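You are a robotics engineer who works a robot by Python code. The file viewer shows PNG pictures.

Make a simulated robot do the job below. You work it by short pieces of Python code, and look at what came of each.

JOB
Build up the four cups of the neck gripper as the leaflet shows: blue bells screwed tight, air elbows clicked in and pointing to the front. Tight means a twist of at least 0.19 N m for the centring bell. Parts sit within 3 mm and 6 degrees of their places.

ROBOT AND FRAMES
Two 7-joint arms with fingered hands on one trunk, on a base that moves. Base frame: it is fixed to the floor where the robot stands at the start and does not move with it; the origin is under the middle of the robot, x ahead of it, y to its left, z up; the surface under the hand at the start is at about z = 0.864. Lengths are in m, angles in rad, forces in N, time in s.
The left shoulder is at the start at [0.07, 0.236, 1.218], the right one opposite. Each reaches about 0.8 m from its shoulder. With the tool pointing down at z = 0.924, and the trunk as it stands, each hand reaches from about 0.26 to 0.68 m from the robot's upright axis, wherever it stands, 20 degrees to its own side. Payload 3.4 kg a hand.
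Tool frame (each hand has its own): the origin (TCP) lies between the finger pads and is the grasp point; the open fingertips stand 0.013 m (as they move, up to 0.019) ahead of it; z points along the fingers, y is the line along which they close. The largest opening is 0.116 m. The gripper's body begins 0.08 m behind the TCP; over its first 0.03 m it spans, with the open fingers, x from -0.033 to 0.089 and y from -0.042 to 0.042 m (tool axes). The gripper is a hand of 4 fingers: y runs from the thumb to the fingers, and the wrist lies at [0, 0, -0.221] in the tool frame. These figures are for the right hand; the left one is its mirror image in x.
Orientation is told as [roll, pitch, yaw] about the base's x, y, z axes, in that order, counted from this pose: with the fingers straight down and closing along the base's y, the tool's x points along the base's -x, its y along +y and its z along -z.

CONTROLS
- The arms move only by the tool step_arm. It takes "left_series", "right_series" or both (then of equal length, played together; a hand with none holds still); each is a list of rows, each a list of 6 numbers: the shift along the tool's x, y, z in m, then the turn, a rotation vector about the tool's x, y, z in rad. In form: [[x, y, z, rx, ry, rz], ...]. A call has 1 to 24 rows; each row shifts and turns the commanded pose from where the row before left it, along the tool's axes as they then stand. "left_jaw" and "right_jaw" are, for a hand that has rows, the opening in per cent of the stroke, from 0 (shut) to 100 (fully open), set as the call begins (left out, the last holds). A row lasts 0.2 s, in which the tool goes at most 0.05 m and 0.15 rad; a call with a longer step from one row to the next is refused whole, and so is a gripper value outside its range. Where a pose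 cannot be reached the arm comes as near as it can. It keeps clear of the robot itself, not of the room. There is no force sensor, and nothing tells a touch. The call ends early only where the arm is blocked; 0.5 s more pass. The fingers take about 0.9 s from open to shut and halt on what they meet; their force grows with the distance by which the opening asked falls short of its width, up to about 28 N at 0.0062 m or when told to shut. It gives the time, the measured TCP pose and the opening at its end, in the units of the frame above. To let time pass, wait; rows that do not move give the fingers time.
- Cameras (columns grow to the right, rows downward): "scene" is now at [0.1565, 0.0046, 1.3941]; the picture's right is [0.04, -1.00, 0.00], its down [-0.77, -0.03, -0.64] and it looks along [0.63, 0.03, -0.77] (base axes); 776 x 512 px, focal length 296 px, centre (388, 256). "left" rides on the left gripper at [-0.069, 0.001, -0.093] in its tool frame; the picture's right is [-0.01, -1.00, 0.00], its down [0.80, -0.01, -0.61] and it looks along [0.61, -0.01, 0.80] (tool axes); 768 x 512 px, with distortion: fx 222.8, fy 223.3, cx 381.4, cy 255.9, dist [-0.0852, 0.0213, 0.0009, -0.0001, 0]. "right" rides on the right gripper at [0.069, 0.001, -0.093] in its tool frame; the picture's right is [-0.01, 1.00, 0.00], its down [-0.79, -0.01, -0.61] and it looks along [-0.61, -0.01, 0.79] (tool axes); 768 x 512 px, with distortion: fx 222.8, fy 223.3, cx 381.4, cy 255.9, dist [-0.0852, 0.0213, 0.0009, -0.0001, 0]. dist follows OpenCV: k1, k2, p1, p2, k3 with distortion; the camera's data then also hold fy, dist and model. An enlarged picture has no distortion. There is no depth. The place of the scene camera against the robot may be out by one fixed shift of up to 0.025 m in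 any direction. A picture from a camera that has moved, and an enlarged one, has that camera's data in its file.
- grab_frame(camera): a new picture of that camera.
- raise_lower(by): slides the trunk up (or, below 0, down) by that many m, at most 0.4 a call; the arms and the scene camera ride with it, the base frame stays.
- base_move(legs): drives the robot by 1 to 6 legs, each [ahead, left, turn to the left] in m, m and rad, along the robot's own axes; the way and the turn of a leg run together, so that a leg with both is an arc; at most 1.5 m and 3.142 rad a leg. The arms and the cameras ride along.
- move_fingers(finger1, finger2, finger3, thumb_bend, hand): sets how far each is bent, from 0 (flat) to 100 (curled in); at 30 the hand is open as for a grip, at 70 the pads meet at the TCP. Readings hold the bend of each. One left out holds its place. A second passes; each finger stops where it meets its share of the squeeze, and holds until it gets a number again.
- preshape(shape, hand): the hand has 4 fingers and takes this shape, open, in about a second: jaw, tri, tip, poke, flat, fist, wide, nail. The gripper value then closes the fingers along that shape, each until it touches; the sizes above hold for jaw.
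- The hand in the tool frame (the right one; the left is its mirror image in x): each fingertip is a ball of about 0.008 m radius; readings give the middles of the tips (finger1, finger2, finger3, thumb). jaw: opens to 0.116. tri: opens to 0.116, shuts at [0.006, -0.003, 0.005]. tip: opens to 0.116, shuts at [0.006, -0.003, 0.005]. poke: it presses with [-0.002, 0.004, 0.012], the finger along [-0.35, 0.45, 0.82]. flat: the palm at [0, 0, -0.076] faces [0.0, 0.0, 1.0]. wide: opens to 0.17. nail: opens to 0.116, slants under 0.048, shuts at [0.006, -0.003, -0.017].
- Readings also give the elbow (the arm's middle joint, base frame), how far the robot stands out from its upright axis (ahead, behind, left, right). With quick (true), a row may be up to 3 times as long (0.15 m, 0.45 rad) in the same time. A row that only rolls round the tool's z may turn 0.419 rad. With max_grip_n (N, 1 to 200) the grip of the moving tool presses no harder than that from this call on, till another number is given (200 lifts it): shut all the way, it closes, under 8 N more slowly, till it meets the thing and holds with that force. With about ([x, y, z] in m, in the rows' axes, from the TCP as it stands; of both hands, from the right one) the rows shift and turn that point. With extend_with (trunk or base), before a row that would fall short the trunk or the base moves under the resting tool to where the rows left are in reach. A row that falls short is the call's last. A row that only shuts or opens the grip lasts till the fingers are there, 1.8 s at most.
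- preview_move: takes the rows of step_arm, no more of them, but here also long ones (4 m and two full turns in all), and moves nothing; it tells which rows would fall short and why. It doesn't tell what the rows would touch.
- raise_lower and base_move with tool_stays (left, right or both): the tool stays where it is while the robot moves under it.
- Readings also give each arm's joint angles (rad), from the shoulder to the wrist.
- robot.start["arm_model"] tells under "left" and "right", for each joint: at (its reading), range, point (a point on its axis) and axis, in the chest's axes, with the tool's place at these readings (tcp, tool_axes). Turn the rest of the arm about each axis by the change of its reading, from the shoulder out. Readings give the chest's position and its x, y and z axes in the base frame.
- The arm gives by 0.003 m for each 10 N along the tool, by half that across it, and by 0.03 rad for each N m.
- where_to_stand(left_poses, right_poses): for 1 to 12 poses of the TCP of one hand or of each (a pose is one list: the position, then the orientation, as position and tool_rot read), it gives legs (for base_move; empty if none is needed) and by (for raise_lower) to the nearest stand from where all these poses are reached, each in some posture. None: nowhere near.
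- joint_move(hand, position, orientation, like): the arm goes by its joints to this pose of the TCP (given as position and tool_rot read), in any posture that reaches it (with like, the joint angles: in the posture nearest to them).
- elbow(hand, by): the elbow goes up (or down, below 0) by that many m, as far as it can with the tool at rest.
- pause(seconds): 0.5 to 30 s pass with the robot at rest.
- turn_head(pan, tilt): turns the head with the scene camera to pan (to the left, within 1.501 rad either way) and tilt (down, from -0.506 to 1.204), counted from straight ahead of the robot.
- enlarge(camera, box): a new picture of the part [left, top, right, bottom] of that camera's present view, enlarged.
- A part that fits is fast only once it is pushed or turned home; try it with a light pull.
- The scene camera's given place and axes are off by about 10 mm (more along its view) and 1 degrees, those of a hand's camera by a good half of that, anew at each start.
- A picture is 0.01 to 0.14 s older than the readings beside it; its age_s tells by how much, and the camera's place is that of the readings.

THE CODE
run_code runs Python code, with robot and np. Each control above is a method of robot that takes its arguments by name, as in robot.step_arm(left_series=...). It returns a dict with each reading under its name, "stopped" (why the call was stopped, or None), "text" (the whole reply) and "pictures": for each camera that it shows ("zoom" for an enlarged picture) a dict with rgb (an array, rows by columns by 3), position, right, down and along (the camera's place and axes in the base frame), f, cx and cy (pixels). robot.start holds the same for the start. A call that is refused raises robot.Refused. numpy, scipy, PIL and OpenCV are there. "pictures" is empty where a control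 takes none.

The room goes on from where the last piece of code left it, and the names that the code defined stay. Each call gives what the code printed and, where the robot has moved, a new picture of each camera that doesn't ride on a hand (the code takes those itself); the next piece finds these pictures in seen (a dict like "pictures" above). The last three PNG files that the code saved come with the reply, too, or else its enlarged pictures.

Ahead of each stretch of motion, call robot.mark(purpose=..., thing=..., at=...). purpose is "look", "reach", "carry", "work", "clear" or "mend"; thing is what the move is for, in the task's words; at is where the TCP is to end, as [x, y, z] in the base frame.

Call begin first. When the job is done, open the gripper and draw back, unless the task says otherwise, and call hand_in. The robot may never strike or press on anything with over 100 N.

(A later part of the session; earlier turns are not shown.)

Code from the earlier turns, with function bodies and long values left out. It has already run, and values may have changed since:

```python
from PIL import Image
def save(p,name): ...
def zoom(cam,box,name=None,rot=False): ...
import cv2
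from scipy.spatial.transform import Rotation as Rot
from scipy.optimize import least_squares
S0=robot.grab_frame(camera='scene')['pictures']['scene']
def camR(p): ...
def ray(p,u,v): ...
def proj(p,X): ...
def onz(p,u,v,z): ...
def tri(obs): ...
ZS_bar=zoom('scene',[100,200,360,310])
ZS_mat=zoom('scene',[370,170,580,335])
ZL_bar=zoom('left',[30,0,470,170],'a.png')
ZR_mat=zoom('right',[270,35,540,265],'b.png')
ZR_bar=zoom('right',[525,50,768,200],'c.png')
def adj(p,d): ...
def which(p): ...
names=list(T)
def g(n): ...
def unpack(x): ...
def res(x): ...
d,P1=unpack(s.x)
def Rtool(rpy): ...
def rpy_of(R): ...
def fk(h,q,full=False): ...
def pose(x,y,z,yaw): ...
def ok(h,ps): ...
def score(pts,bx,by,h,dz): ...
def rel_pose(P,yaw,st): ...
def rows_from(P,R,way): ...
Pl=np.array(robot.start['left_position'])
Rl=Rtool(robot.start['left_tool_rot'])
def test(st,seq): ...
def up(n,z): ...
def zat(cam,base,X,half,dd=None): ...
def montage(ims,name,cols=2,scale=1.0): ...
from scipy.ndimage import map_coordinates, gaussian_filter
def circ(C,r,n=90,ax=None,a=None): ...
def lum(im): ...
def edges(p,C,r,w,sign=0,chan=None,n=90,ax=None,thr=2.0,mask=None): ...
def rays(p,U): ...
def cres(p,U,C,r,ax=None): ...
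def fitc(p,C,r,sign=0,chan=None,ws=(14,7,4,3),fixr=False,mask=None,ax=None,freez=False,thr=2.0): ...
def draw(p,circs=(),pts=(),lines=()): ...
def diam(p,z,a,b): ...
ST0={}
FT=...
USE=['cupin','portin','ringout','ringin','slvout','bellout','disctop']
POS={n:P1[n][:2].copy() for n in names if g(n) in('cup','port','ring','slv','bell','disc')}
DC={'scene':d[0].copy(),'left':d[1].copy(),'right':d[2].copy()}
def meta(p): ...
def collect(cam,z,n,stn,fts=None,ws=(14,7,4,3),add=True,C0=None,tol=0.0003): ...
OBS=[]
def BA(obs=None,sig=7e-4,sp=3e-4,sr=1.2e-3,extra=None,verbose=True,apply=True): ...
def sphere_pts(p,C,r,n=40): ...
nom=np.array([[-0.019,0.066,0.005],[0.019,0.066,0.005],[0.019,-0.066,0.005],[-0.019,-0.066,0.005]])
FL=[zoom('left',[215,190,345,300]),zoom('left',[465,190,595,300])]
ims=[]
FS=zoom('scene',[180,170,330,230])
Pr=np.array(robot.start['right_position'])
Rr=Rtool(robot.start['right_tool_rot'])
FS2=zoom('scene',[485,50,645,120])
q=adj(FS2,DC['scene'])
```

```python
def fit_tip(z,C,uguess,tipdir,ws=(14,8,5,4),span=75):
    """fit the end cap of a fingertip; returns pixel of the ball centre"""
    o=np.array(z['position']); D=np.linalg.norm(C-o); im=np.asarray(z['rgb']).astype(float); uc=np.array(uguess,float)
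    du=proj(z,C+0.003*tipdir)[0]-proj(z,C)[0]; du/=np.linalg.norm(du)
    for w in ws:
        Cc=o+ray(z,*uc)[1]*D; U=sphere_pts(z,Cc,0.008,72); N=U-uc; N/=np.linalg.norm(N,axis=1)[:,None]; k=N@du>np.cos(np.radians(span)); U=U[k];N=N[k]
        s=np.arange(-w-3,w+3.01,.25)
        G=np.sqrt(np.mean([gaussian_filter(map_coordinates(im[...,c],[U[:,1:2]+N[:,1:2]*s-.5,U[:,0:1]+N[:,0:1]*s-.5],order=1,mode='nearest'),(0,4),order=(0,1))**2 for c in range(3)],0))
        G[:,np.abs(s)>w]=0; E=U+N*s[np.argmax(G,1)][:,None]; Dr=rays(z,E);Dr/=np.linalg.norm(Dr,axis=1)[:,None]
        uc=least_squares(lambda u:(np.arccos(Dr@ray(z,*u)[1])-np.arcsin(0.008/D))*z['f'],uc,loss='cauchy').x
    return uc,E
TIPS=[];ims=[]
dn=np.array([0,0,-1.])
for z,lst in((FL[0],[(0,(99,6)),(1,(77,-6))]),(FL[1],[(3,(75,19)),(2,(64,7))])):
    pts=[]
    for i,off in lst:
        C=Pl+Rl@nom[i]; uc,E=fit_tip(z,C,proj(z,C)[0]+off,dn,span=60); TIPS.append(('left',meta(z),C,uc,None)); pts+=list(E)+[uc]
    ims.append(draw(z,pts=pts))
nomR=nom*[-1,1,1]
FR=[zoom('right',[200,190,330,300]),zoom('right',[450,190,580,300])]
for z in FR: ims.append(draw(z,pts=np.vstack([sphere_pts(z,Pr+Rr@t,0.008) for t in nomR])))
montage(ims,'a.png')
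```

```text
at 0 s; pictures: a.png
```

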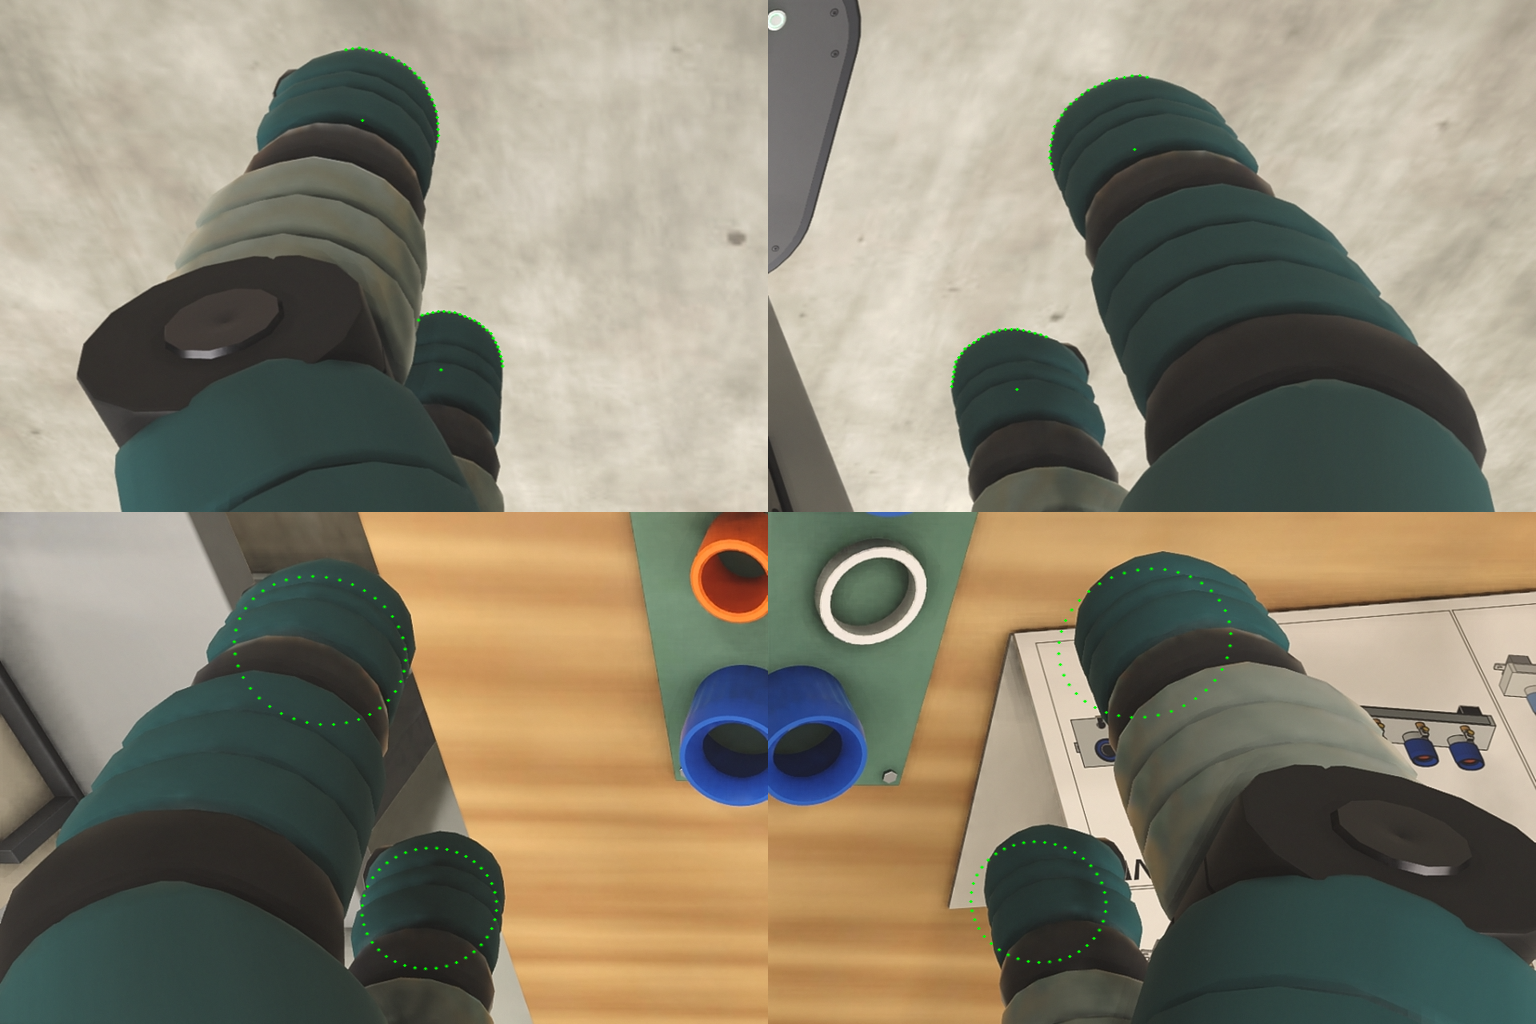

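```python
for z,lst in((FR[0],[(3,(8,-16)),(2,(7,-16))]),(FR[1],[(0,(16,-16)),(1,(13,-16))])):
    for i,off in lst:
        C=Pr+Rr@nomR[i]; uc,E=fit_tip(z,C,proj(z,C)[0]+off,dn,span=60,ws=(8,5,4)); TIPS.append(('right',meta(z),C,uc,None)); print(uc-proj(z,C)[0])
ims=[]
for z,P_,R_,nm,off in((FS,Pl,Rl,nom,(33,-17)),(FS2,Pr,Rr,nomR,(3,0))):
    q=adj(z,DC['scene']);pts=[]
    for i in range(4):
        C=P_+R_@nm[i]; uc,E=fit_tip(q,C,proj(q,C)[0]+off,dn,span=50,ws=(8,5,4)); TIPS.append(('scene',meta(z),C,uc,None)); pts+=list(sphere_pts(q,np.array(q['position'])+ray(q,*uc)[1]*np.linalg.norm(C-q['position']),0.008))
    ims.append(draw(q,pts=pts))
montage(ims,'a.png')
def extra(x,idx):
    r=[]
    for cam,p,C,uc,_ in TIPS:
        if ('c',cam) not in idx: continue
        q=adj(p,x[idx['c',cam]]); o,dr=ray(q,*uc); r+=list(np.cross(C-o,dr)/(0.0005 if cam!='scene' else 0.001))
    return r
x,idx,sd=BA(extra=extra); print(np.round(np.linalg.norm(np.reshape(extra(x,idx),(-1,3)),axis=1),1))
for n in POS: print(n,POS[n],end='; ')
```

```text
[  9.8041 -17.4666]
[  8.5471 -16.452 ]
[ 16.8585 -16.4684]
[ 13.5067 -16.5067]
left [-0.0097 -0.0002 -0.0024  0.0012 -0.003  -0.0115] +- [0.0005 0.0005 0.0005 0.0032 0.0024 0.0019]
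right [-0.0018  0.0018  0.0008 -0.0017  0.002  -0.0008] +- [0.0004 0.0004 0.0004 0.0021 0.002  0.0018]
scene [-0.0148  0.0162  0.0197 -0.0102  0.012  -0.0144] +- [0.001  0.0007 0.0006 0.0016 0.002  0.0015]
z {'bell': (0.9101, 0.0009), 'cup': (0.961, 0.03), 'disc': (0.8766, 0.0009), 'port': (0.9324, 0.0011), 'ring': (0.8743, 0.0009), 'slv': (0.9037, 0.0009)}
r {'bellout': 0.02714, 'cupin': 0.02009, 'disctop': 0.017, 'portin': 0.00484, 'ringin': 0.02034, 'ringout': 0.0254, 'slvout': 0.01974}
odo [-0.  0. -0.] rms mrad 0.105 worst [('0right', 'bellA', 'bellout', 0.14), ('0scene', 'slvD', 'slvout', 0.19), ('0right', 'bellD', 'bellout', 0.29)]
[0.2 1.1 1.3 0.3 0.5 0.5 0.5 0.6 0.7 0.7 0.5 0.5 0.2 0.5 0.3 0.1]
cup1 [0.5361 0.1895]; cup2 [0.5377 0.28  ]; cup3 [0.5393 0.3704]; cup4 [0.5406 0.4533]; port1 [0.4736 0.1904]; port2 [0.4753 0.2849]; port3 [0.477  0.3794]; port4 [0.4786 0.4739]; bellA [ 0.5973 -0.0254]; bellB [ 0.5219 -0.2498]; bellC [ 0.7495 -0.0373]; bellD [ 0.7482 -0.2688]; slvA [ 0.5838 -0.0975]; slvB [ 0.6033 -0.1946]; slvC [ 0.5976 -0.2659]; slvD [ 0.6556 -0.258 ]; ringA [ 0.5068 -0.0841]; ringB [ 0.6774 -0.0117]; ringC [ 0.6757 -0.0969]; ringD [ 0.6742 -0.182 ]; discA [ 0.527  -0.0089]; discB [ 0.5254 -0.1738]; discC [ 0.7322 -0.1379]; discD [ 0.7317 -0.2066];
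at 0 s; pictures: a.png
```

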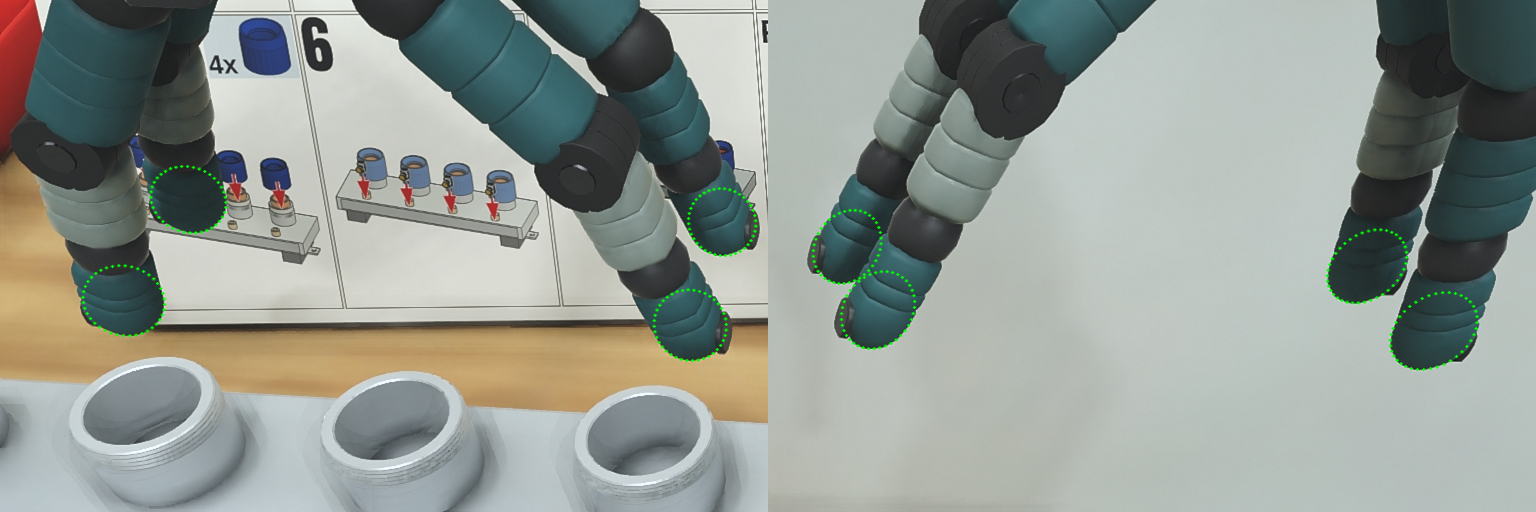

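```python
FT['cupin'][1:3]=[0.0211,0.950]
for i in '1234':
    POS['cup'+i]=POS['port'+i]+[0.0635,-0.0012]
OBS=[o for o in OBS if o['f']!='cupin']
for n in('cup1','cup2','cup3','cup4'):
    for cam,z in ST0[n]:
        if cam=='scene': continue
        for f,C,rr,U,e,good in collect(cam,z,n,'0'+cam,ws=(10,5,3,2)): print(n,cam,C,rr,len(U),e,good)
x,idx,sd=BA(extra=extra)
# mat corners, bottoms
qs=adj(ZS_mat,DC['scene']);qr=adj(ZR_mat,DC['right']);ql=adj(ZL_bar,DC['left']);qsb=adj(ZS_bar,DC['scene']);qrb=adj(ZR_bar,DC['right'])
print('mat corners',tri([(qs,92,453),(qr,624,42)]),tri([(qs,666,490),(qr,142,35)]))
print('bar',tri([(qsb,689,331),(ql,697,358),(qrb,219,109)]),tri([(qsb,42,290),(ql,145,337)]))
q=adj(ST0['ringA'][1][1],DC['scene'])
ims=[draw(q,[(np.r_[POS['ringA'],0.8743],0.0254),(np.r_[POS['ringA'],0.864],0.0254,(0,0,255)),(np.r_[POS['ringA'],0.864],0.0203,(0,0,255)),(np.r_[POS['discA'],0.8766],0.017),(np.r_[POS['discA'],0.866],0.0197,(0,0,255)),(np.r_[POS['slvA'],0.866],0.0197,(0,0,255)),(np.r_[POS['bellA'],0.864],0.0305,(0,0,255))])]
q=adj(ST0['cup1'][1][1],DC['scene']);zc=FT['cupin'][2]
ims.append(draw(q,[(np.r_[POS['cup1'],zc],0.0211),(np.r_[POS['cup1'],0.918],0.0257,(0,0,255)),(np.r_[POS['cup1'],0.918],0.0204,(0,255,0)),(np.r_[POS['port1'],0.918],0.009,(0,0,255))]))
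montage(ims,'a.png')
for n in POS: print(n,POS[n],end='; ')
```

```text
cup1 left [0.5375 0.1894 0.95  ] 0.020940208217246722 90 3.178900125524798e-05 True
cup1 right [0.5377 0.1887 0.95  ] 0.0209790126128153 83 4.50964632028092e-05 True
cup2 left [0.5392 0.2837 0.95  ] 0.02092289219697161 90 2.974421946891813e-05 True
cup2 right [0.5393 0.2824 0.95  ] 0.020375038312352017 90 8.220029058293889e-05 False
cup3 left [0.5408 0.3778 0.95  ] 0.020933633647828 85 2.9504575858577905e-05 True
cup4 left [0.5425 0.4719 0.95  ] 0.02090552325882268 78 3.578855970883895e-05 True
left [-0.0097 -0.0002 -0.0026  0.0012 -0.0036 -0.0118] +- [0.0004 0.0004 0.0005 0.003  0.0022 0.0019]
right [-0.0017  0.0017  0.0009 -0.0022  0.0018 -0.0013] +- [0.0004 0.0003 0.0004 0.002  0.002  0.0017]
scene [-0.0146  0.0164  0.0197 -0.0099  0.0117 -0.0146] +- [0.001  0.0007 0.0006 0.0015 0.002  0.0014]
z {'bell': (0.9099, 0.0008), 'cup': (0.9488, 0.0008), 'disc': (0.8763, 0.0008), 'port': (0.9318, 0.0009), 'ring': (0.874, 0.0008), 'slv': (0.9035, 0.0008)}
r {'bellout': 0.02716, 'cupin': 0.02105, 'disctop': 0.01701, 'portin': 0.00485, 'ringin': 0.02035, 'ringout': 0.02542, 'slvout': 0.01976}
odo [-0.  0. -0.] rms mrad 0.106 worst [('0right', 'bellA', 'bellout', 0.16), ('0scene', 'slvD', 'slvout', 0.19), ('0right', 'bellD', 'bellout', 0.31)]
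mat corners (array([0.4176, 0.0373, 0.8619]), [0.00031372595315097747, 0.0003137259531509691]) (array([ 0.4116, -0.3068,  0.863 ]), [0.00015677341410975907, 0.00015677341410962663])
bar (array([0.4565, 0.1296, 0.9174]), [0.00048425357630957203, 0.0007381970602924417, 0.000816902164809858]) (array([0.464 , 0.536 , 0.9174]), [0.00020541220176858004, 0.00020541220176853388])
cup1 [0.5378 0.1895]; cup2 [0.5395 0.2843]; cup3 [0.5411 0.379 ]; cup4 [0.5428 0.4738]; port1 [0.4736 0.1906]; port2 [0.4754 0.2853]; port3 [0.4771 0.3801]; port4 [0.4787 0.4749]; bellA [ 0.5974 -0.0255]; bellB [ 0.5221 -0.25  ]; bellC [ 0.7497 -0.0373]; bellD [ 0.7486 -0.2689]; slvA [ 0.584  -0.0976]; slvB [ 0.6036 -0.1947]; slvC [ 0.5978 -0.2661]; slvD [ 0.6559 -0.2581]; ringA [ 0.5069 -0.0842]; ringB [ 0.6776 -0.0118]; ringC [ 0.676 -0.097]; ringD [ 0.6745 -0.1822]; discA [ 0.5271 -0.009 ]; discB [ 0.5255 -0.1739]; discC [ 0.7322 -0.1379]; discD [ 0.7317 -0.2066];
at 0 s; pictures: a.png
```

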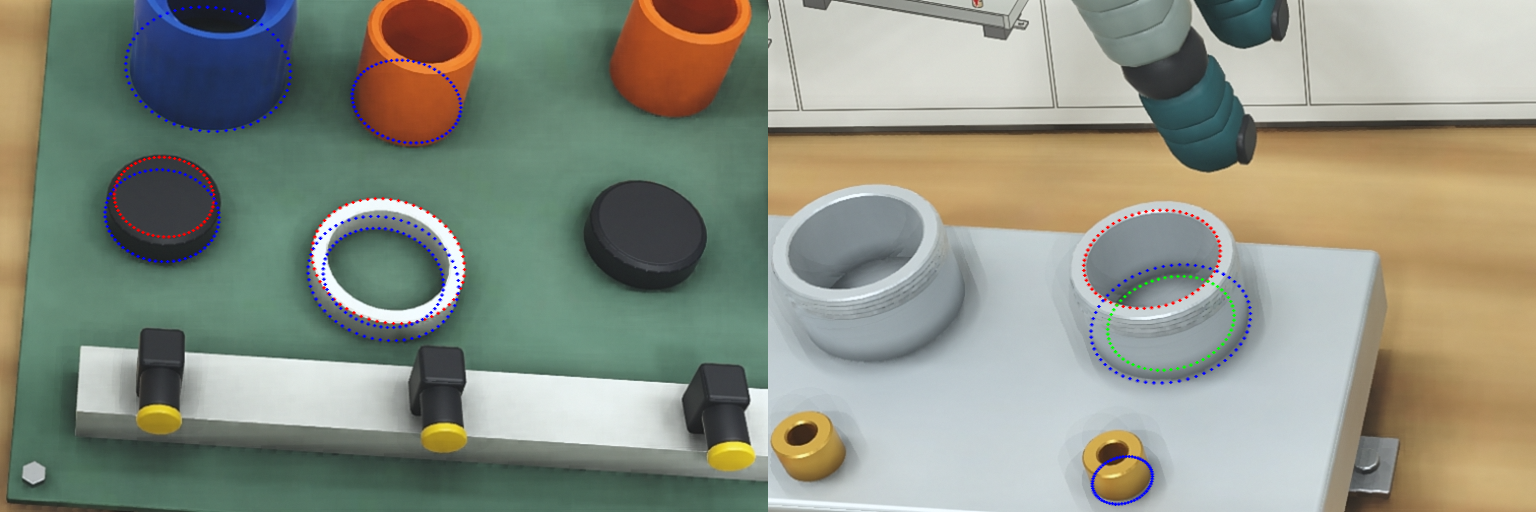

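```python
POS['discC']=onz(qr,368,440,0.8763)[:2];POS['discD']=onz(qr,306,440,0.8763)[:2]
th=-0.4; ch=np.array([0.119,-0.19-0.0024]); a=-th/2; v=np.array([[np.cos(a),-np.sin(a)],[np.sin(a),np.cos(a)]])@ch/(np.sin(a)/a)
robot.mark(purpose='reach',thing='black disc',at=[0.589,-0.19,1.127])
r=robot.base_move(legs=[[float(v[0]),float(v[1]),th]])
print(r['text']); LAST=r
L1=robot.grab_frame(camera='left')['pictures']['left']; save(L1,'l.png')
```

```text
clock: 2.7
left_position: [0.5896, -0.1907, 1.1266]
left_tool_rot: [0.001, 0.003, -0.393]
left_grip_width: 0.1162
left_shape: jaw
left_bend: [30.0, 30.0, 30.0, 30.0]
left_fingertips: [[-0.0188, 0.0664, 0.0048], [0.0189, 0.0658, 0.0043], [0.0189, -0.0666, 0.005], [-0.0189, -0.0659, 0.0044]]
left_joint angles: [1.696, 0.841, -1.306, 1.883, -1.374, 1.883, -0.487]
left_elbow: [0.5309, 0.092, 1.2504]
right_position: [0.5541, -0.5605, 1.223]
right_tool_rot: [0.0, 0.002, -0.393]
right_grip_width: 0.1156
right_shape: jaw
right_bend: [30.0, 30.0, 30.0, 30.0]
right_fingertips: [[0.019, 0.0662, 0.0047], [-0.0189, 0.0658, 0.0049], [-0.0198, -0.0657, 0.0055], [0.0194, -0.0659, 0.0045]]
right_joint angles: [1.969, 0.443, -1.47, 1.073, -1.37, 1.976, 2.262]
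right_elbow: [0.2776, -0.6154, 1.3248]
trunk travel left (down, up): [-0.725, 0.215]
robot x, y, heading: [0.1188, -0.194, -0.391]
stands out: [0.594, 0.263, 0.491, 0.395]
chest position: [0.1225, -0.1949, 1.2178]
chest axes: [[0.9236, -0.3833, -0.0034], [0.3833, 0.9236, -0.0001], [0.0032, -0.0013, 1.0]]
head pan, tilt: [0.042, 0.88]
at 3 s; pictures: scene, l.png
```

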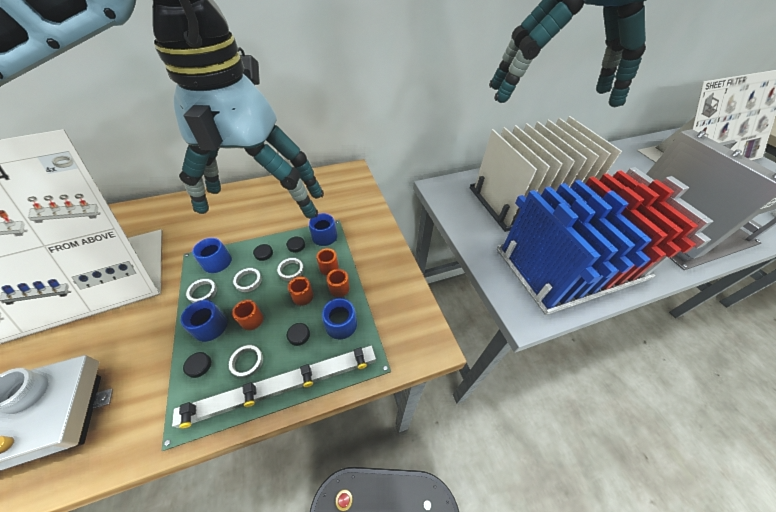

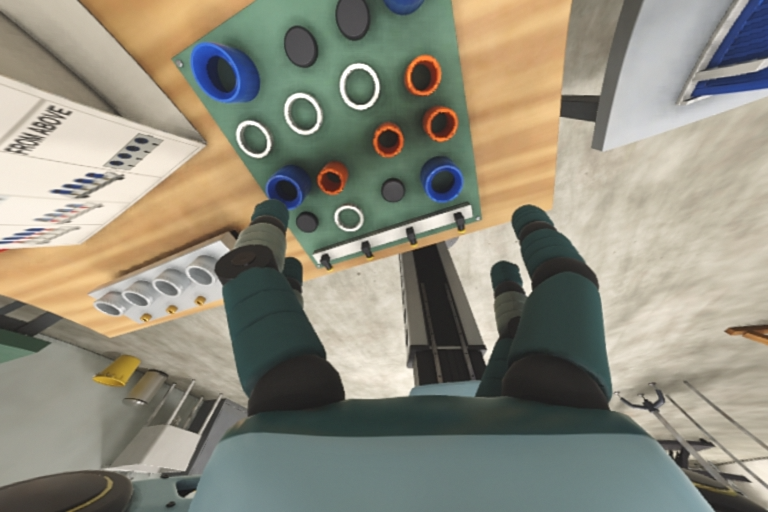

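```python
TOP={'cup':'cupin','port':'portin','ring':'ringout','slv':'slvout','bell':'bellout','disc':'disctop'}
def top(n): return np.r_[POS[n],FT[TOP[g(n)]][2]]
def zobj(cam,base,C,r,m=1.25):
    q=adj(base,DC[cam]); H,W=base['rgb'].shape[:2]
    c=(np.array(C)-q['position'])@camR(q)
    if c[2]<0.03 or np.hypot(c[0],c[1])/c[2]>2.2: return None
    U=proj(q,circ(C,r*m,24)); lo=U.min(0);hi=U.max(0); c=(lo+hi)/2
    if not(3<c[0]<W-3 and 3<c[1]<H-3): return None
    half=max(42,(hi[1]-lo[1])/2,(hi[0]-lo[0])/3); half=min(half,255)
    b=np.array([c[0]-half*1.5,c[1]-half,c[0]+half*1.5,c[1]+half])
    b[[0,2]]+=max(0,-b[0])-max(0,b[2]-W); b[[1,3]]+=max(0,-b[1])-max(0,b[3]-H)
    return zoom(cam,[int(np.clip(round(t),0,lim)) for t,lim in zip(b,(W,H,W,H))])
def survey(cam,ns,stn,add=True,ws=(14,7,4,3),quiet=False,tol=0.0003):
    base=robot.grab_frame(camera=cam)['pictures'][cam]; out={}
    for n in ns:
        z=zobj(cam,base,top(n),FT[TOP[g(n)]][1])
        if z is None: continue
        res_=collect(cam,z,n,stn,add=add,ws=ws,tol=tol); out[n]=(z,res_)
        if not quiet: print(n,cam,[(f,np.round((C[:2]-POS[n])*1e3,1).tolist(),round(float(rr-FT[f][1])*1e3,2),len(U),round(e*1e3,2),bool(good)) for f,C,rr,U,e,good in res_])
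    return base,out
parts=[n for n in POS if g(n) in('ring','slv','bell','disc')]
b,o1=survey('left',parts,'1left')
b,o2=survey('scene',[n for n in parts if g(n)!='disc'],'1scene')
x,idx,sd=BA(extra=extra)
```

```text
bellA left [('bellout', [-0.0, 0.5], -0.17, 73, 0.04, True)]
bellB left [('bellout', [0.4, 1.1], -0.16, 89, 0.03, True)]
bellC left [('bellout', [-0.4, 0.8], -0.09, 89, 0.02, True)]
slvA left [('slvout', [0.0, 0.8], -0.09, 88, 0.05, True)]
slvB left [('slvout', [-0.1, 1.1], -0.07, 88, 0.05, True)]
slvC left [('slvout', [0.1, 1.3], -0.1, 89, 0.05, True)]
slvD left [('slvout', [-0.1, 1.3], -0.09, 89, 0.04, True)]
ringA left [('ringout', [0.4, 0.5], -0.1, 90, 0.06, True), ('ringin', [0.4, 0.5], -0.07, 90, 0.04, True)]
ringB left [('ringout', [-0.2, 0.8], -0.05, 90, 0.04, True), ('ringin', [-0.2, 0.8], -0.03, 90, 0.03, True)]
ringC left [('ringout', [-0.1, 1.0], -0.05, 90, 0.05, True), ('ringin', [-0.1, 1.0], -0.03, 90, 0.04, True)]
ringD left [('ringout', [-0.0, 1.0], -0.05, 90, 0.04, True), ('ringin', [0.0, 1.1], -0.07, 90, 0.04, True)]
discA left [('disctop', [0.2, 0.4], -0.01, 90, 0.06, True)]
discB left [('disctop', [0.3, 1.0], -0.0, 90, 0.04, True)]
discC left [('disctop', [1.9, 1.7], -0.0, 90, 0.04, True)]
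discD left [('disctop', [0.8, 1.4], 0.79, 39, 0.16, False)]
bellA scene [('bellout', [4.1, 4.1], -0.06, 85, 0.08, True)]
bellB scene [('bellout', [4.2, 4.2], -0.07, 89, 0.03, True)]
bellC scene [('bellout', [4.1, 3.9], 0.06, 90, 0.07, True)]
bellD scene [('bellout', [3.7, 4.3], 0.13, 78, 0.09, True)]
slvA scene [('slvout', [4.2, 4.1], -0.06, 86, 0.05, True)]
slvB scene [('slvout', [4.0, 4.2], -0.07, 86, 0.06, True)]
slvC scene [('slvout', [4.1, 4.3], -0.06, 86, 0.06, True)]
slvD scene [('slvout', [4.0, 4.2], -0.06, 85, 0.05, True)]
ringA scene [('ringout', [-0.9, 0.8], -0.57, 37, 0.08, False), ('ringin', [-0.9, 0.8], -0.4, 43, 0.07, False)]
ringB scene [('ringout', [4.1, 4.1], -0.02, 90, 0.07, True), ('ringin', [4.1, 4.1], -0.03, 90, 0.04, True)]
ringC scene [('ringout', [4.1, 4.2], -0.02, 90, 0.05, True), ('ringin', [4.1, 4.2], -0.02, 90, 0.03, True)]
ringD scene [('ringout', [4.1, 4.1], -0.02, 89, 0.06, True), ('ringin', [4.1, 4.1], -0.02, 90, 0.04, True)]
left [-0.0101 -0.0003 -0.0032 -0.001  -0.0024 -0.0129] +- [0.0003 0.0003 0.0004 0.0014 0.0014 0.0014]
right [-0.002   0.0016  0.0012 -0.0019  0.0043 -0.0016] +- [0.0004 0.0003 0.0004 0.0015 0.0016 0.0016]
scene [-0.0123  0.0161  0.0197 -0.0105  0.0084 -0.0166] +- [0.0007 0.0005 0.0006 0.0011 0.0013 0.0012]
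z {'bell': (0.9112, 0.0006), 'cup': (0.9497, 0.0007), 'disc': (0.8777, 0.0007), 'port': (0.9329, 0.0007), 'ring': (0.8754, 0.0007), 'slv': (0.905, 0.0006)}
r {'bellout': 0.02701, 'cupin': 0.02099, 'disctop': 0.01697, 'portin': 0.00484, 'ringin': 0.02028, 'ringout': 0.02532, 'slvout': 0.01963}
odo [0.0014 0.0009 0.0004] rms mrad 0.132 worst [('1scene', 'bellD', 'bellout', 0.23), ('0scene', 'bellC', 'bellout', 0.25), ('0right', 'bellD', 'bellout', 0.3)]
at 3 s; pictures: 332_zoom.png, 333_zoom.png, 334_zoom.png
```

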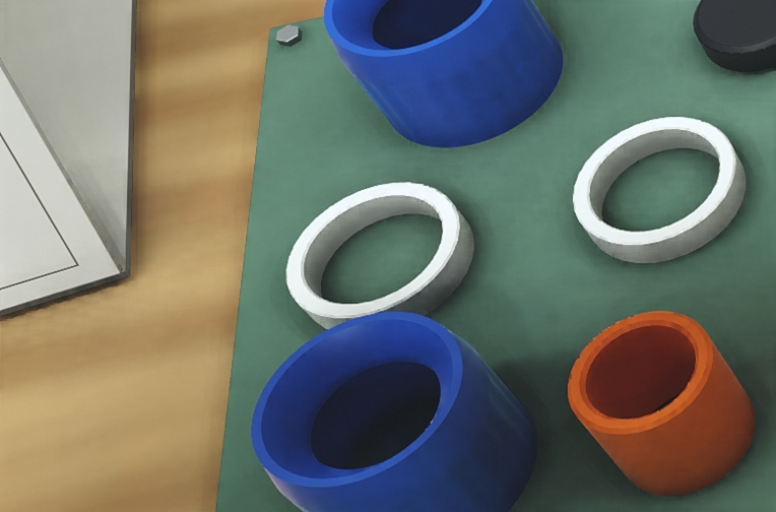

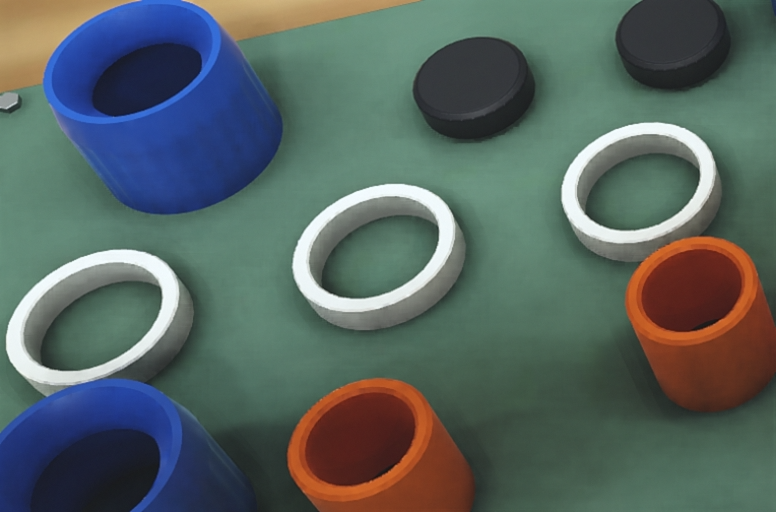

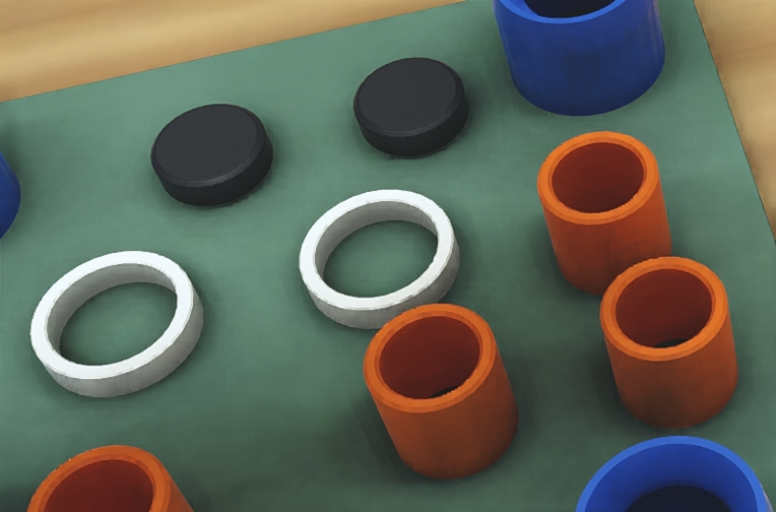

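```python
for o in OBS:
    if o['stn']=='1scene': o['cam']='sceneB'
DC['sceneB']=DC['scene'].copy()
import inspect
CK={'scene':'sceneB','left':'left','right':'right'}
def zobj(cam,base,C,r,m=1.25):
    q=adj(base,DC[CK[cam]]); H,W=base['rgb'].shape[:2]
    c=(np.array(C)-q['position'])@camR(q)
    if c[2]<0.03 or np.hypot(c[0],c[1])/c[2]>2.2: return None
    U=proj(q,circ(C,r*m,24)); lo=U.min(0);hi=U.max(0); c=(lo+hi)/2
    if not(3<c[0]<W-3 and 3<c[1]<H-3): return None
    half=max(42,(hi[1]-lo[1])/2,(hi[0]-lo[0])/3); half=min(half,255)
    b=np.array([c[0]-half*1.5,c[1]-half,c[0]+half*1.5,c[1]+half])
    b[[0,2]]+=max(0,-b[0])-max(0,b[2]-W); b[[1,3]]+=max(0,-b[1])-max(0,b[3]-H)
    return zoom(cam,[int(np.clip(round(t),0,lim)) for t,lim in zip(b,(W,H,W,H))])
def survey(cam,ns,stn,add=True,ws=(14,7,4,3),quiet=False,tol=0.0003):
    base=robot.grab_frame(camera=cam)['pictures'][cam]; out={}
    for n in ns:
        z=zobj(cam,base,top(n),FT[TOP[g(n)]][1])
        if z is None: continue
        res_=collect(CK[cam],z,n,stn,add=add,ws=ws,tol=tol); out[n]=(z,res_)
        if not quiet: print(n,cam,[(f,np.round((C[:2]-POS[n])*1e3,1).tolist(),round(float(rr-FT[f][1])*1e3,2),len(U),round(e*1e3,2),bool(good)) for f,C,rr,U,e,good in res_])
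    return base,out
def extra(x,idx):
    r=[]
    for cam,p,C,uc,_ in TIPS:
        if ('c',cam) not in idx: continue
        q=adj(p,x[idx['c',cam]]); o,dr=ray(q,*uc); r+=list(np.cross(C-o,dr)/(0.0005 if cam[0]!='s' else 0.001))
    if ('c','sceneB') in idx:   # cancel the hand-camera prior that BA puts on this key
        pass
    return r
_BA=BA
src=None
def BA2(**k):
    # sceneB is kept as an offset to the first scene estimate, so the small prior fits
    return _BA(extra=extra,**k)
base_scene=DC['scene'].copy()
for o in OBS:
    if o['cam']=='sceneB': o['p']=adj(o['p'],base_scene)
DC['sceneB']=np.zeros(6)
x,idx,sd=BA2()
DC['sceneB_abs']=base_scene+DC['sceneB']; CK['scene']='sceneB_abs'
S1=robot.grab_frame(camera='scene')['pictures']['scene']; q1=adj(S1,DC['sceneB_abs']); q0=adj(S0,DC['scene'])
print('leaflet top',tri([(q0,373,71),(q1,64,129)]),'bottom',onz(q1,160,293,0.862),'back',onz(q1,161,230,0.862), 'left bottom',onz(q0,196,212,0.862))
KN=np.array([0.028,-0.078])
def finger_caps(yt,zt):
    K=KN;Tt=np.array([yt,zt]);v=Tt-K;L=np.linalg.norm(v);v/=L;n_=np.array([v[1],-v[0]])
    return [(K,0.012),(K+v*L*0.25+n_*0.008,0.012),(K+v*L*0.5+n_*0.016,0.012),(K+v*L*0.65+n_*0.013,0.0105),(K+v*L*0.8+n_*0.008,0.009),(Tt,0.008)]
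OBJ={'bell':(0.0305,0.864,0.911),'slv':(0.0197,0.864,0.905),'ring':(0.0254,0.864,0.875),'disc':(0.0197,0.864,0.877)}
onmat=set(parts)
def clearance(n,yaw,yt,ztip):
    best=1;who=None
    for sx in(-1,1):
        for sy in(-1,1):
            for (y,z),r in finger_caps(yt,0.010):
                l=np.array([sx*0.019,sy*y]); c,s_=np.cos(yaw),np.sin(yaw); p=POS[n]+[c*l[0]-s_*l[1],s_*l[0]+c*l[1]]; h=ztip+0.010-z
                for m in onmat:
                    if m==n: continue
                    R_,z0,z1=OBJ[g(m)]; dd=np.hypot(max(np.linalg.norm(p-POS[m])-R_,0),max(h-z1,0))-r
                    if dd<best: best=dd;who=m
    return best
for n in ('discA','discB','discC','discD'):
    print(n,POS[n],[int(1e3*clearance(n,np.radians(a),0.031,0.873)) for a in range(0,180,15)])
Image.fromarray(np.zeros((8,8,3),'uint8')).save('n.png')
```

```text
left [-0.0097 -0.0003 -0.003  -0.0005 -0.0036 -0.0122] +- [0.0003 0.0003 0.0004 0.0014 0.0014 0.0015]
right [-0.0019  0.0016  0.0011 -0.0021  0.0028 -0.0009] +- [0.0004 0.0003 0.0004 0.0015 0.0017 0.0016]
scene [-0.0145  0.0163  0.0198 -0.0101  0.0114 -0.0148] +- [0.0009 0.0006 0.0006 0.0014 0.0017 0.0013]
sceneB [ 0.0022  0.0024 -0.0019  0.0003  0.0025  0.0006] +- [0.0009 0.0009 0.0008 0.0015 0.0019 0.0019]
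z {'bell': (0.9097, 0.0007), 'cup': (0.9487, 0.0007), 'disc': (0.8763, 0.0007), 'port': (0.9318, 0.0008), 'ring': (0.8739, 0.0007), 'slv': (0.9035, 0.0007)}
r {'bellout': 0.02712, 'cupin': 0.02106, 'disctop': 0.01702, 'portin': 0.00485, 'ringin': 0.02035, 'ringout': 0.02541, 'slvout': 0.01972}
odo [-0.0005  0.0003  0.0011] rms mrad 0.119 worst [('1left', 'slvC', 'slvout', 0.2), ('1scene', 'bellD', 'bellout', 0.24), ('0right', 'bellD', 'bellout', 0.32)]
leaflet top (array([0.8457, 0.0775, 1.1273]), [0.00029124957152403333, 0.0002912495715243473]) bottom [0.7047 0.0693 0.862 ] back [0.8907 0.0857 0.862 ] left bottom [0.6741 0.5048 0.862 ]
discA [ 0.5266 -0.0078] [10, 4, -6, -10, -10, -7, -10, -10, -9, 1, 10, 15]
discB [ 0.5252 -0.1727] [-4, -10, -10, -2, 4, 11, 4, 4, 4, -5, -10, -9]
discC [ 0.7385 -0.1316] [9, 4, 2, 5, 11, 5, 2, 4, 10, 8, 5, 8]
discD [ 0.7364 -0.2029] [-10, -10, -10, -10, -10, 1, -1, -3, 0, -5, -10, -10]
at 3 s; pictures: n.png
```

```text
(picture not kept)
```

```python
Pl1=np.array(LAST['left_position']);Rl1=Rtool(LAST['left_tool_rot']);Pr1=np.array(LAST['right_position']);Rr1=Rtool(LAST['right_tool_rot'])
za=zoom('scene',[160,90,350,225]); zb=zoom('scene',[470,0,650,120])
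def gridlines(P,R,xt):
    L=[]
    for y in np.arange(-0.08,0.081,0.02): L.append([P+R@[xt,y,z] for z in(-0.1,0.02)])
    for z in np.arange(-0.1,0.021,0.02): L.append([P+R@[xt,y,z] for y in(-0.08,0.08)])
    return L
def rectify(z,P,R,xt,key='sceneB_abs',s=4000):
    q=adj(z,DC[key]); ys=np.arange(-0.096,0.096,1/s); zs=np.arange(-0.108,0.02,1/s); Y,Z=np.meshgrid(ys,zs)
    U=proj(q,P+np.c_[np.full(Y.size,xt),Y.ravel(),Z.ravel()]@R.T).reshape(*Y.shape,2).astype('float32')-0.5
    im=cv2.remap(np.asarray(z['rgb']).astype('uint8'),U[...,0],U[...,1],cv2.INTER_LINEAR)
    for y in np.arange(-0.08,0.081,0.02): cv2.line(im,(int((y+0.096)*s),0),(int((y+0.096)*s),511),(255,0,255),1)
    for zz in np.arange(-0.1,0.021,0.02): cv2.line(im,(0,int((zz+0.108)*s)),(767,int((zz+0.108)*s)),(255,0,255),1)
    return im
montage([rectify(za,Pl1,Rl1,0.019),rectify(zb,Pr1,Rr1,0.019)],'a.png')
```

```text
at 3 s; pictures: a.png
```

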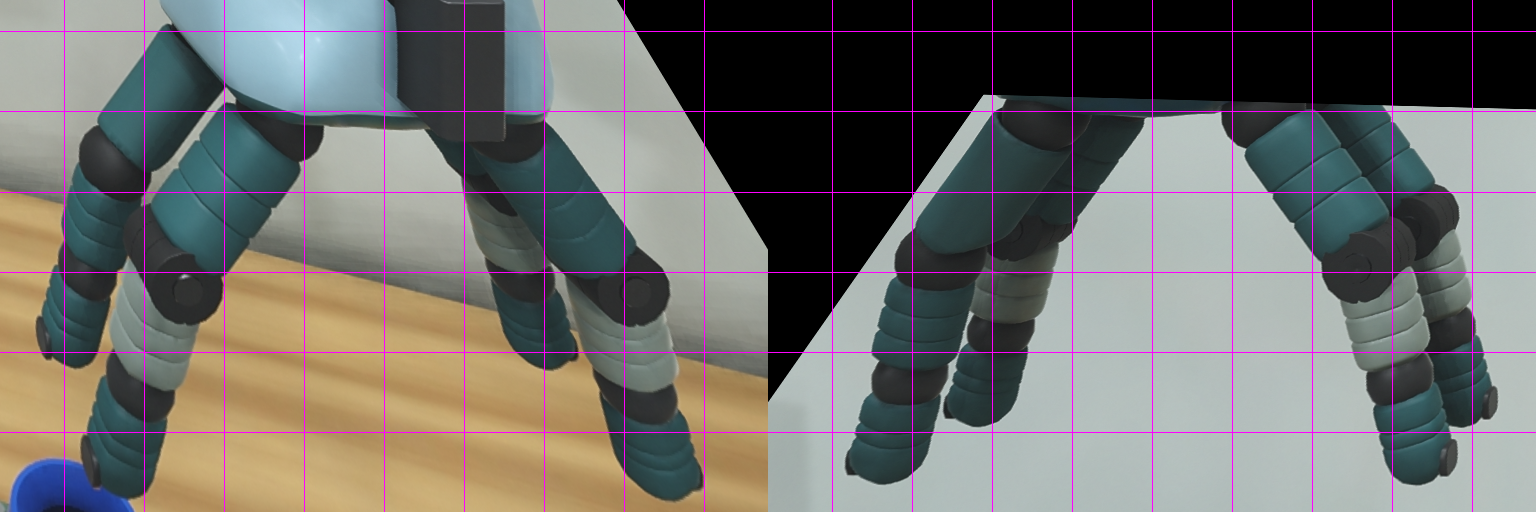

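```python
def finger_caps(yt,zt=0.0105):
    K=np.array([0.027,-0.079]);Tt=np.array([yt,zt]);v=Tt-K;L=np.linalg.norm(v);v/=L;n_=np.array([v[1],-v[0]])
    a=(L*L+0.0456**2-0.049**2)/(2*L); M=K+v*a+n_*np.sqrt(max(0.0456**2-a*a,0))
    return [(K+(M-K)*t,0.0115) for t in(0.33,0.66)]+[(M,0.0105)]+[(M+(Tt-M)*t,0.0097-0.0015*t) for t in(0.2,0.4,0.6,0.8)]+[(Tt,0.008)]
def clearance(n,yaw,yt,ztip,who=False):
    best=(1,None)
    c,s_=np.cos(yaw),np.sin(yaw)
    for (y,z),r in finger_caps(yt):
        h=ztip+0.0105-z
        for sx in(-1,1):
            for sy in(-1,1):
                l=np.array([sx*0.019,sy*y]); p=POS[n]+[c*l[0]-s_*l[1],s_*l[0]+c*l[1]]
                for m in onmat:
                    if m==n: continue
                    R_,z0,z1=OBJ[g(m)]
                    if g(m)=='bell' and h>0.9: R_=0.0285
                    dd=np.hypot(max(np.linalg.norm(p-POS[m])-R_,0),max(h-z1,0))-r
                    if dd<best[0]: best=(dd,m)
    return best if who else best[0]
print('      ',list(range(0,180,10)))
for n in ('discA','discB','discC','discD'):
    print(n,[int(round(1e3*clearance(n,np.radians(a),0.026,0.873))) for a in range(0,180,10)])
from scipy.interpolate import PchipInterpolator
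CMD={'P':Pl1.copy(),'R':Rl1.copy(),'yaw':LAST['left_tool_rot'][2]}
def Ryaw(y): return Rtool([0,0,y])
def plan(way,yaw=None,vmax=0.22,amax=0.5,rad=0.04,tilt=None,yawspan=(0,1),wmax=0.7,nmin=1):
    """rows of poses along a polyline with rounded corners; yaw is unwrapped; tilt: small rotation vector (base axes) at the end"""
    W=[CMD['P']]+[np.array(w,float) for w in way]; pts=[W[0]]
    for i in range(1,len(W)-1):
        a,b,c=W[i-1],W[i],W[i+1]; la,lc=np.linalg.norm(b-a),np.linalg.norm(c-b)
        ra=min(rad,la*(0.5 if i>1 else 0.75));rc=min(rad,lc*(0.5 if i<len(W)-2 else 0.75))
        p0=b+(a-b)/max(la,1e-9)*ra;p1=b+(c-b)/max(lc,1e-9)*rc
        pts+=[(1-t)**2*p0+2*t*(1-t)*b+t*t*p1 for t in np.linspace(0,1,12)]
    pts=np.array(pts+[W[-1]]); s=np.r_[0,np.cumsum(np.linalg.norm(np.diff(pts,axis=0),axis=1))]; L=s[-1]
    y0=CMD['yaw']; y1=y0 if yaw is None else yaw
    t0=Rot.from_matrix(CMD['R']@Ryaw(y0).T).as_rotvec(); t1=np.zeros(3) if tilt is None else np.array(tilt)
    Tm=(L/vmax+vmax/amax) if L>vmax**2/amax else 2*np.sqrt(L/amax)
    Tm=max(Tm,abs(y1-y0)*1.5/wmax/(yawspan[1]-yawspan[0]))
    n=max(nmin,int(np.ceil(Tm/0.2-1e-6)))
    fa=min(0.5,(vmax/amax)/(n*0.2)) if L>vmax**2/amax else 0.5
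    def prof(u):
        vp=1/(1-fa)
        return vp*u*u/(2*fa) if u<fa else (1-vp*(1-u)**2/(2*fa) if u>1-fa else vp*(u-fa/2))
    out=[]
    for k in range(1,n+1):
        u=k/n; sk=prof(u)*L; P=np.array([np.interp(sk,s,pts[:,j]) for j in range(3)]) if L>1e-9 else W[-1]
        w=np.clip((u-yawspan[0])/(yawspan[1]-yawspan[0]),0,1); w=w*w*(3-2*w)
        y=y0+(y1-y0)*w; out.append((P,Rot.from_rotvec(t0+(t1-t0)*u).as_matrix()@Ryaw(y),y))
    return out
def preview(pl):
    rows=rows_from(CMD['P'],CMD['R'],[(p,R) for p,R,y in pl])
    return robot.preview_move(left_series=rows[:24])['text'].split('\n')[0]
def state(r=None,show=True):
    r=LAST if r is None else r
    P=np.array(r['left_position']);R=Rtool(r['left_tool_rot']); e=Rot.from_matrix(R@CMD['R'].T).as_rotvec()
    if show: print('t',r['clock'],'P',P,'err mm',np.round((P-CMD['P'])*1e3,1),'mrad',np.round(e*1e3,1),'grip',r['left_grip_width'],'q',r['left_joint angles'],'stopped',r['stopped'])
    return P,R
def run(pl,jaw=None,force=None,show=True):
    global LAST
    for i in range(0,len(pl),24):
        part=pl[i:i+24]; rows=rows_from(CMD['P'],CMD['R'],[(p,R) for p,R,y in part]); kw={}
        if jaw is not None and i==0: kw['left_jaw']=float(jaw)
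        if force is not None and i==0: kw['max_grip_n']=force
        r=robot.step_arm(left_series=rows,**kw); LAST=r
        CMD['P'],CMD['R'],CMD['yaw']=part[-1]
        if r['stopped']: print('STOPPED',r['text']); break
    return state(show=show)
def pct(w): return 100*w/0.116
pl=plan([np.r_[POS['discB'],0.97],np.r_[POS['discB'],0.935]],yaw=np.radians(75))
print(len(pl),preview(pl))
```

```text
[0, 10, 20, 30, 40, 50, 60, 70, 80, 90, 100, 110, 120, 130, 140, 150, 160, 170]
discA [14, 8, 3, -3, -7, -9, -7, -3, -1, -6, -9, -8, -4, 1, 6, 12, 17, 17]
discB [2, -2, -5, -4, -1, 4, 9, 15, 15, 11, 9, 10, 7, 1, -3, -5, -4, 0]
discC [12, 8, 6, 6, 7, 10, 15, 10, 7, 6, 6, 8, 12, 11, 9, 9, 11, 14]
discD [-9, -5, -9, -9, -9, -9, -7, -2, 4, 2, 1, 1, 2, -1, -6, -9, -9, -9]
19 every row is in reach
at 3 s; pictures: scene
```

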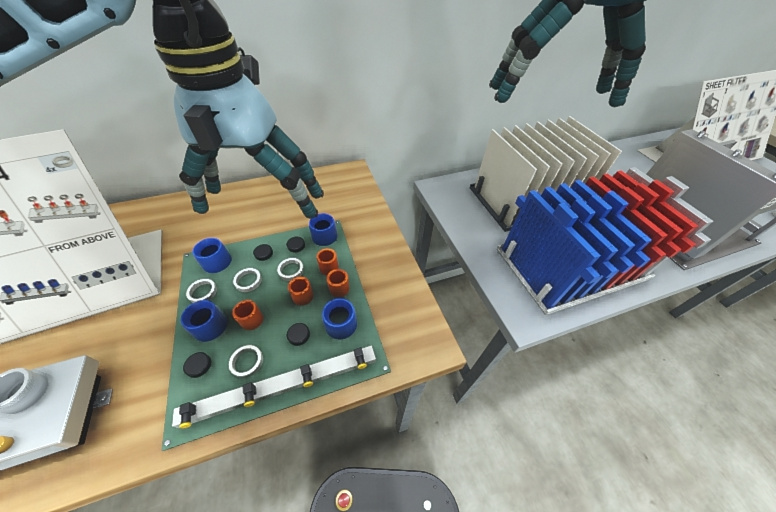

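```python
robot.mark(purpose='reach',thing='black disc',at=[*map(float,POS['discB']),0.884])
pl=plan([np.r_[POS['discB'],0.98],np.r_[POS['discB'],0.93]],yaw=np.radians(75),wmax=0.9,yawspan=(0,0.9))
run(pl,jaw=pct(0.036)); print(LAST['text'])
b,o=survey('left',parts,'2left')
save(b,'l.png'); z=o['discB'][0]; montage([draw(adj(z,DC['left']),[(top('discB'),0.017)]),zoom('left',[290,130,500,340])],'a.png')
```

```text
Traceback (most recent call last):
  File "code25", line 4, in <module>
    run(pl,jaw=pct(0.036)); print(LAST['text'])
    ~~~^^^^^^^^^^^^^^^^^^^
  File "code24", line 65, in run
    r=robot.step_arm(left_series=rows,**kw); LAST=r
Refused: row 5 steps farther than a row can; nothing moved
at 3 s; pictures: scene
```

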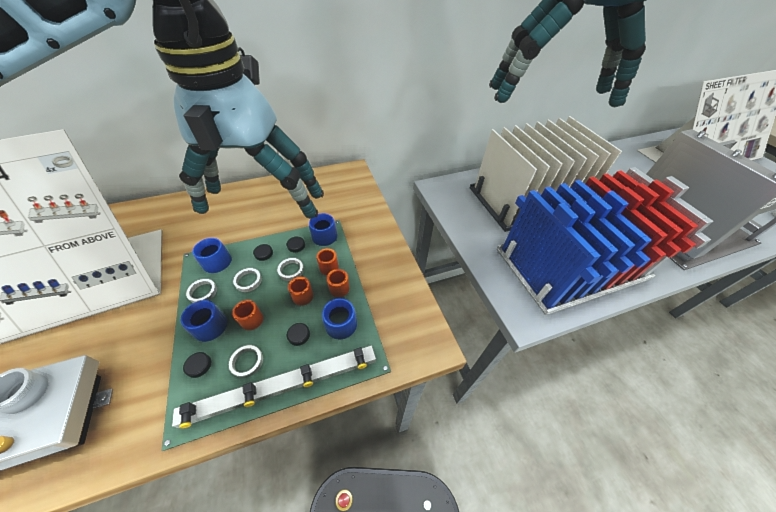

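```python
pl=plan([np.r_[POS['discB'],0.98],np.r_[POS['discB'],0.93]],yaw=np.radians(75),wmax=0.73)
run(pl,jaw=pct(0.036)); print(LAST['text'])
b,o=survey('left',parts,'2left')
save(b,'l.png'); z=o['discB'][0]; montage([draw(adj(z,DC['left']),[(top('discB'),0.017)]),zoom('left',[290,130,500,340])],'a.png')
```

```text
t 7.5 P [ 0.5249 -0.1727  0.9306] err mm [-0.3  0.   0.6] mrad [ 2.1 -3.7 -0. ] grip 0.0352 q [1.382, 0.993, -1.607, 2.231, -1.778, 1.482, 1.381] stopped None
clock: 7.5
left_position: [0.5249, -0.1727, 0.9306]
left_tool_rot: [-0.003, -0.003, 1.309]
left_grip_width: 0.0352
left_shape: jaw
left_bend: [58.0, 58.0, 58.0, 58.0]
left_fingertips: [[-0.0187, 0.0264, 0.005], [0.0182, 0.0268, 0.0047], [0.0187, -0.0256, 0.0051], [-0.0194, -0.0256, 0.0048]]
left_joint angles: [1.382, 0.993, -1.607, 2.231, -1.778, 1.482, 1.381]
left_elbow: [0.512, 0.1296, 1.1863]
right_position: [0.5537, -0.56, 1.2233]
right_tool_rot: [0.0, 0.002, -0.393]
right_grip_width: 0.1156
right_shape: jaw
right_bend: [30.0, 30.0, 30.0, 30.0]
right_fingertips: [[0.019, 0.0662, 0.0047], [-0.0189, 0.0658, 0.0049], [-0.0198, -0.0657, 0.0055], [0.0194, -0.0659, 0.0045]]
right_joint angles: [1.967, 0.445, -1.47, 1.079, -1.37, 1.974, 2.264]
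right_elbow: [0.2796, -0.6119, 1.3208]
left joints allow a turn about the tool's z of: [4.363, -1.571]
trunk travel left (down, up): [-0.725, 0.215]
robot x, y, heading: [0.1187, -0.194, -0.391]
stands out: [0.593, 0.263, 0.511, 0.395]
chest position: [0.122, -0.1942, 1.219]
chest axes: [[0.9236, -0.3833, -0.0029], [0.3833, 0.9236, -0.0003], [0.0028, -0.0008, 1.0]]
head pan, tilt: [0.042, 0.88]
bellB left [('bellout', [0.5, 0.1], -0.13, 89, 0.04, True)]
bellD left [('bellout', [-1.2, 0.8], -0.13, 80, 0.04, True)]
slvA left [('slvout', [-0.0, -0.7], -0.15, 60, 0.05, True)]
slvB left [('slvout', [-0.0, 0.0], -0.11, 52, 0.05, True)]
slvC left [('slvout', [-1.1, -0.3], -0.03, 5, 1000.0, False)]
slvD left [('slvout', [-0.5, -0.1], 0.43, 44, 0.08, False)]
ringA left [('ringout', [0.4, -0.8], -0.09, 90, 0.05, True), ('ringin', [0.3, -0.8], -0.07, 90, 0.03, True)]
ringD left [('ringout', [-0.2, -0.1], -0.12, 90, 0.04, True), ('ringin', [-0.3, -0.1], -0.08, 90, 0.02, True)]
discB left [('disctop', [0.5, -0.5], -0.19, 90, 0.04, True)]
discD left [('disctop', [2.1, -0.1], 1.44, 21, 0.09, False)]
at 8 s; pictures: scene, l.png, a.png
```

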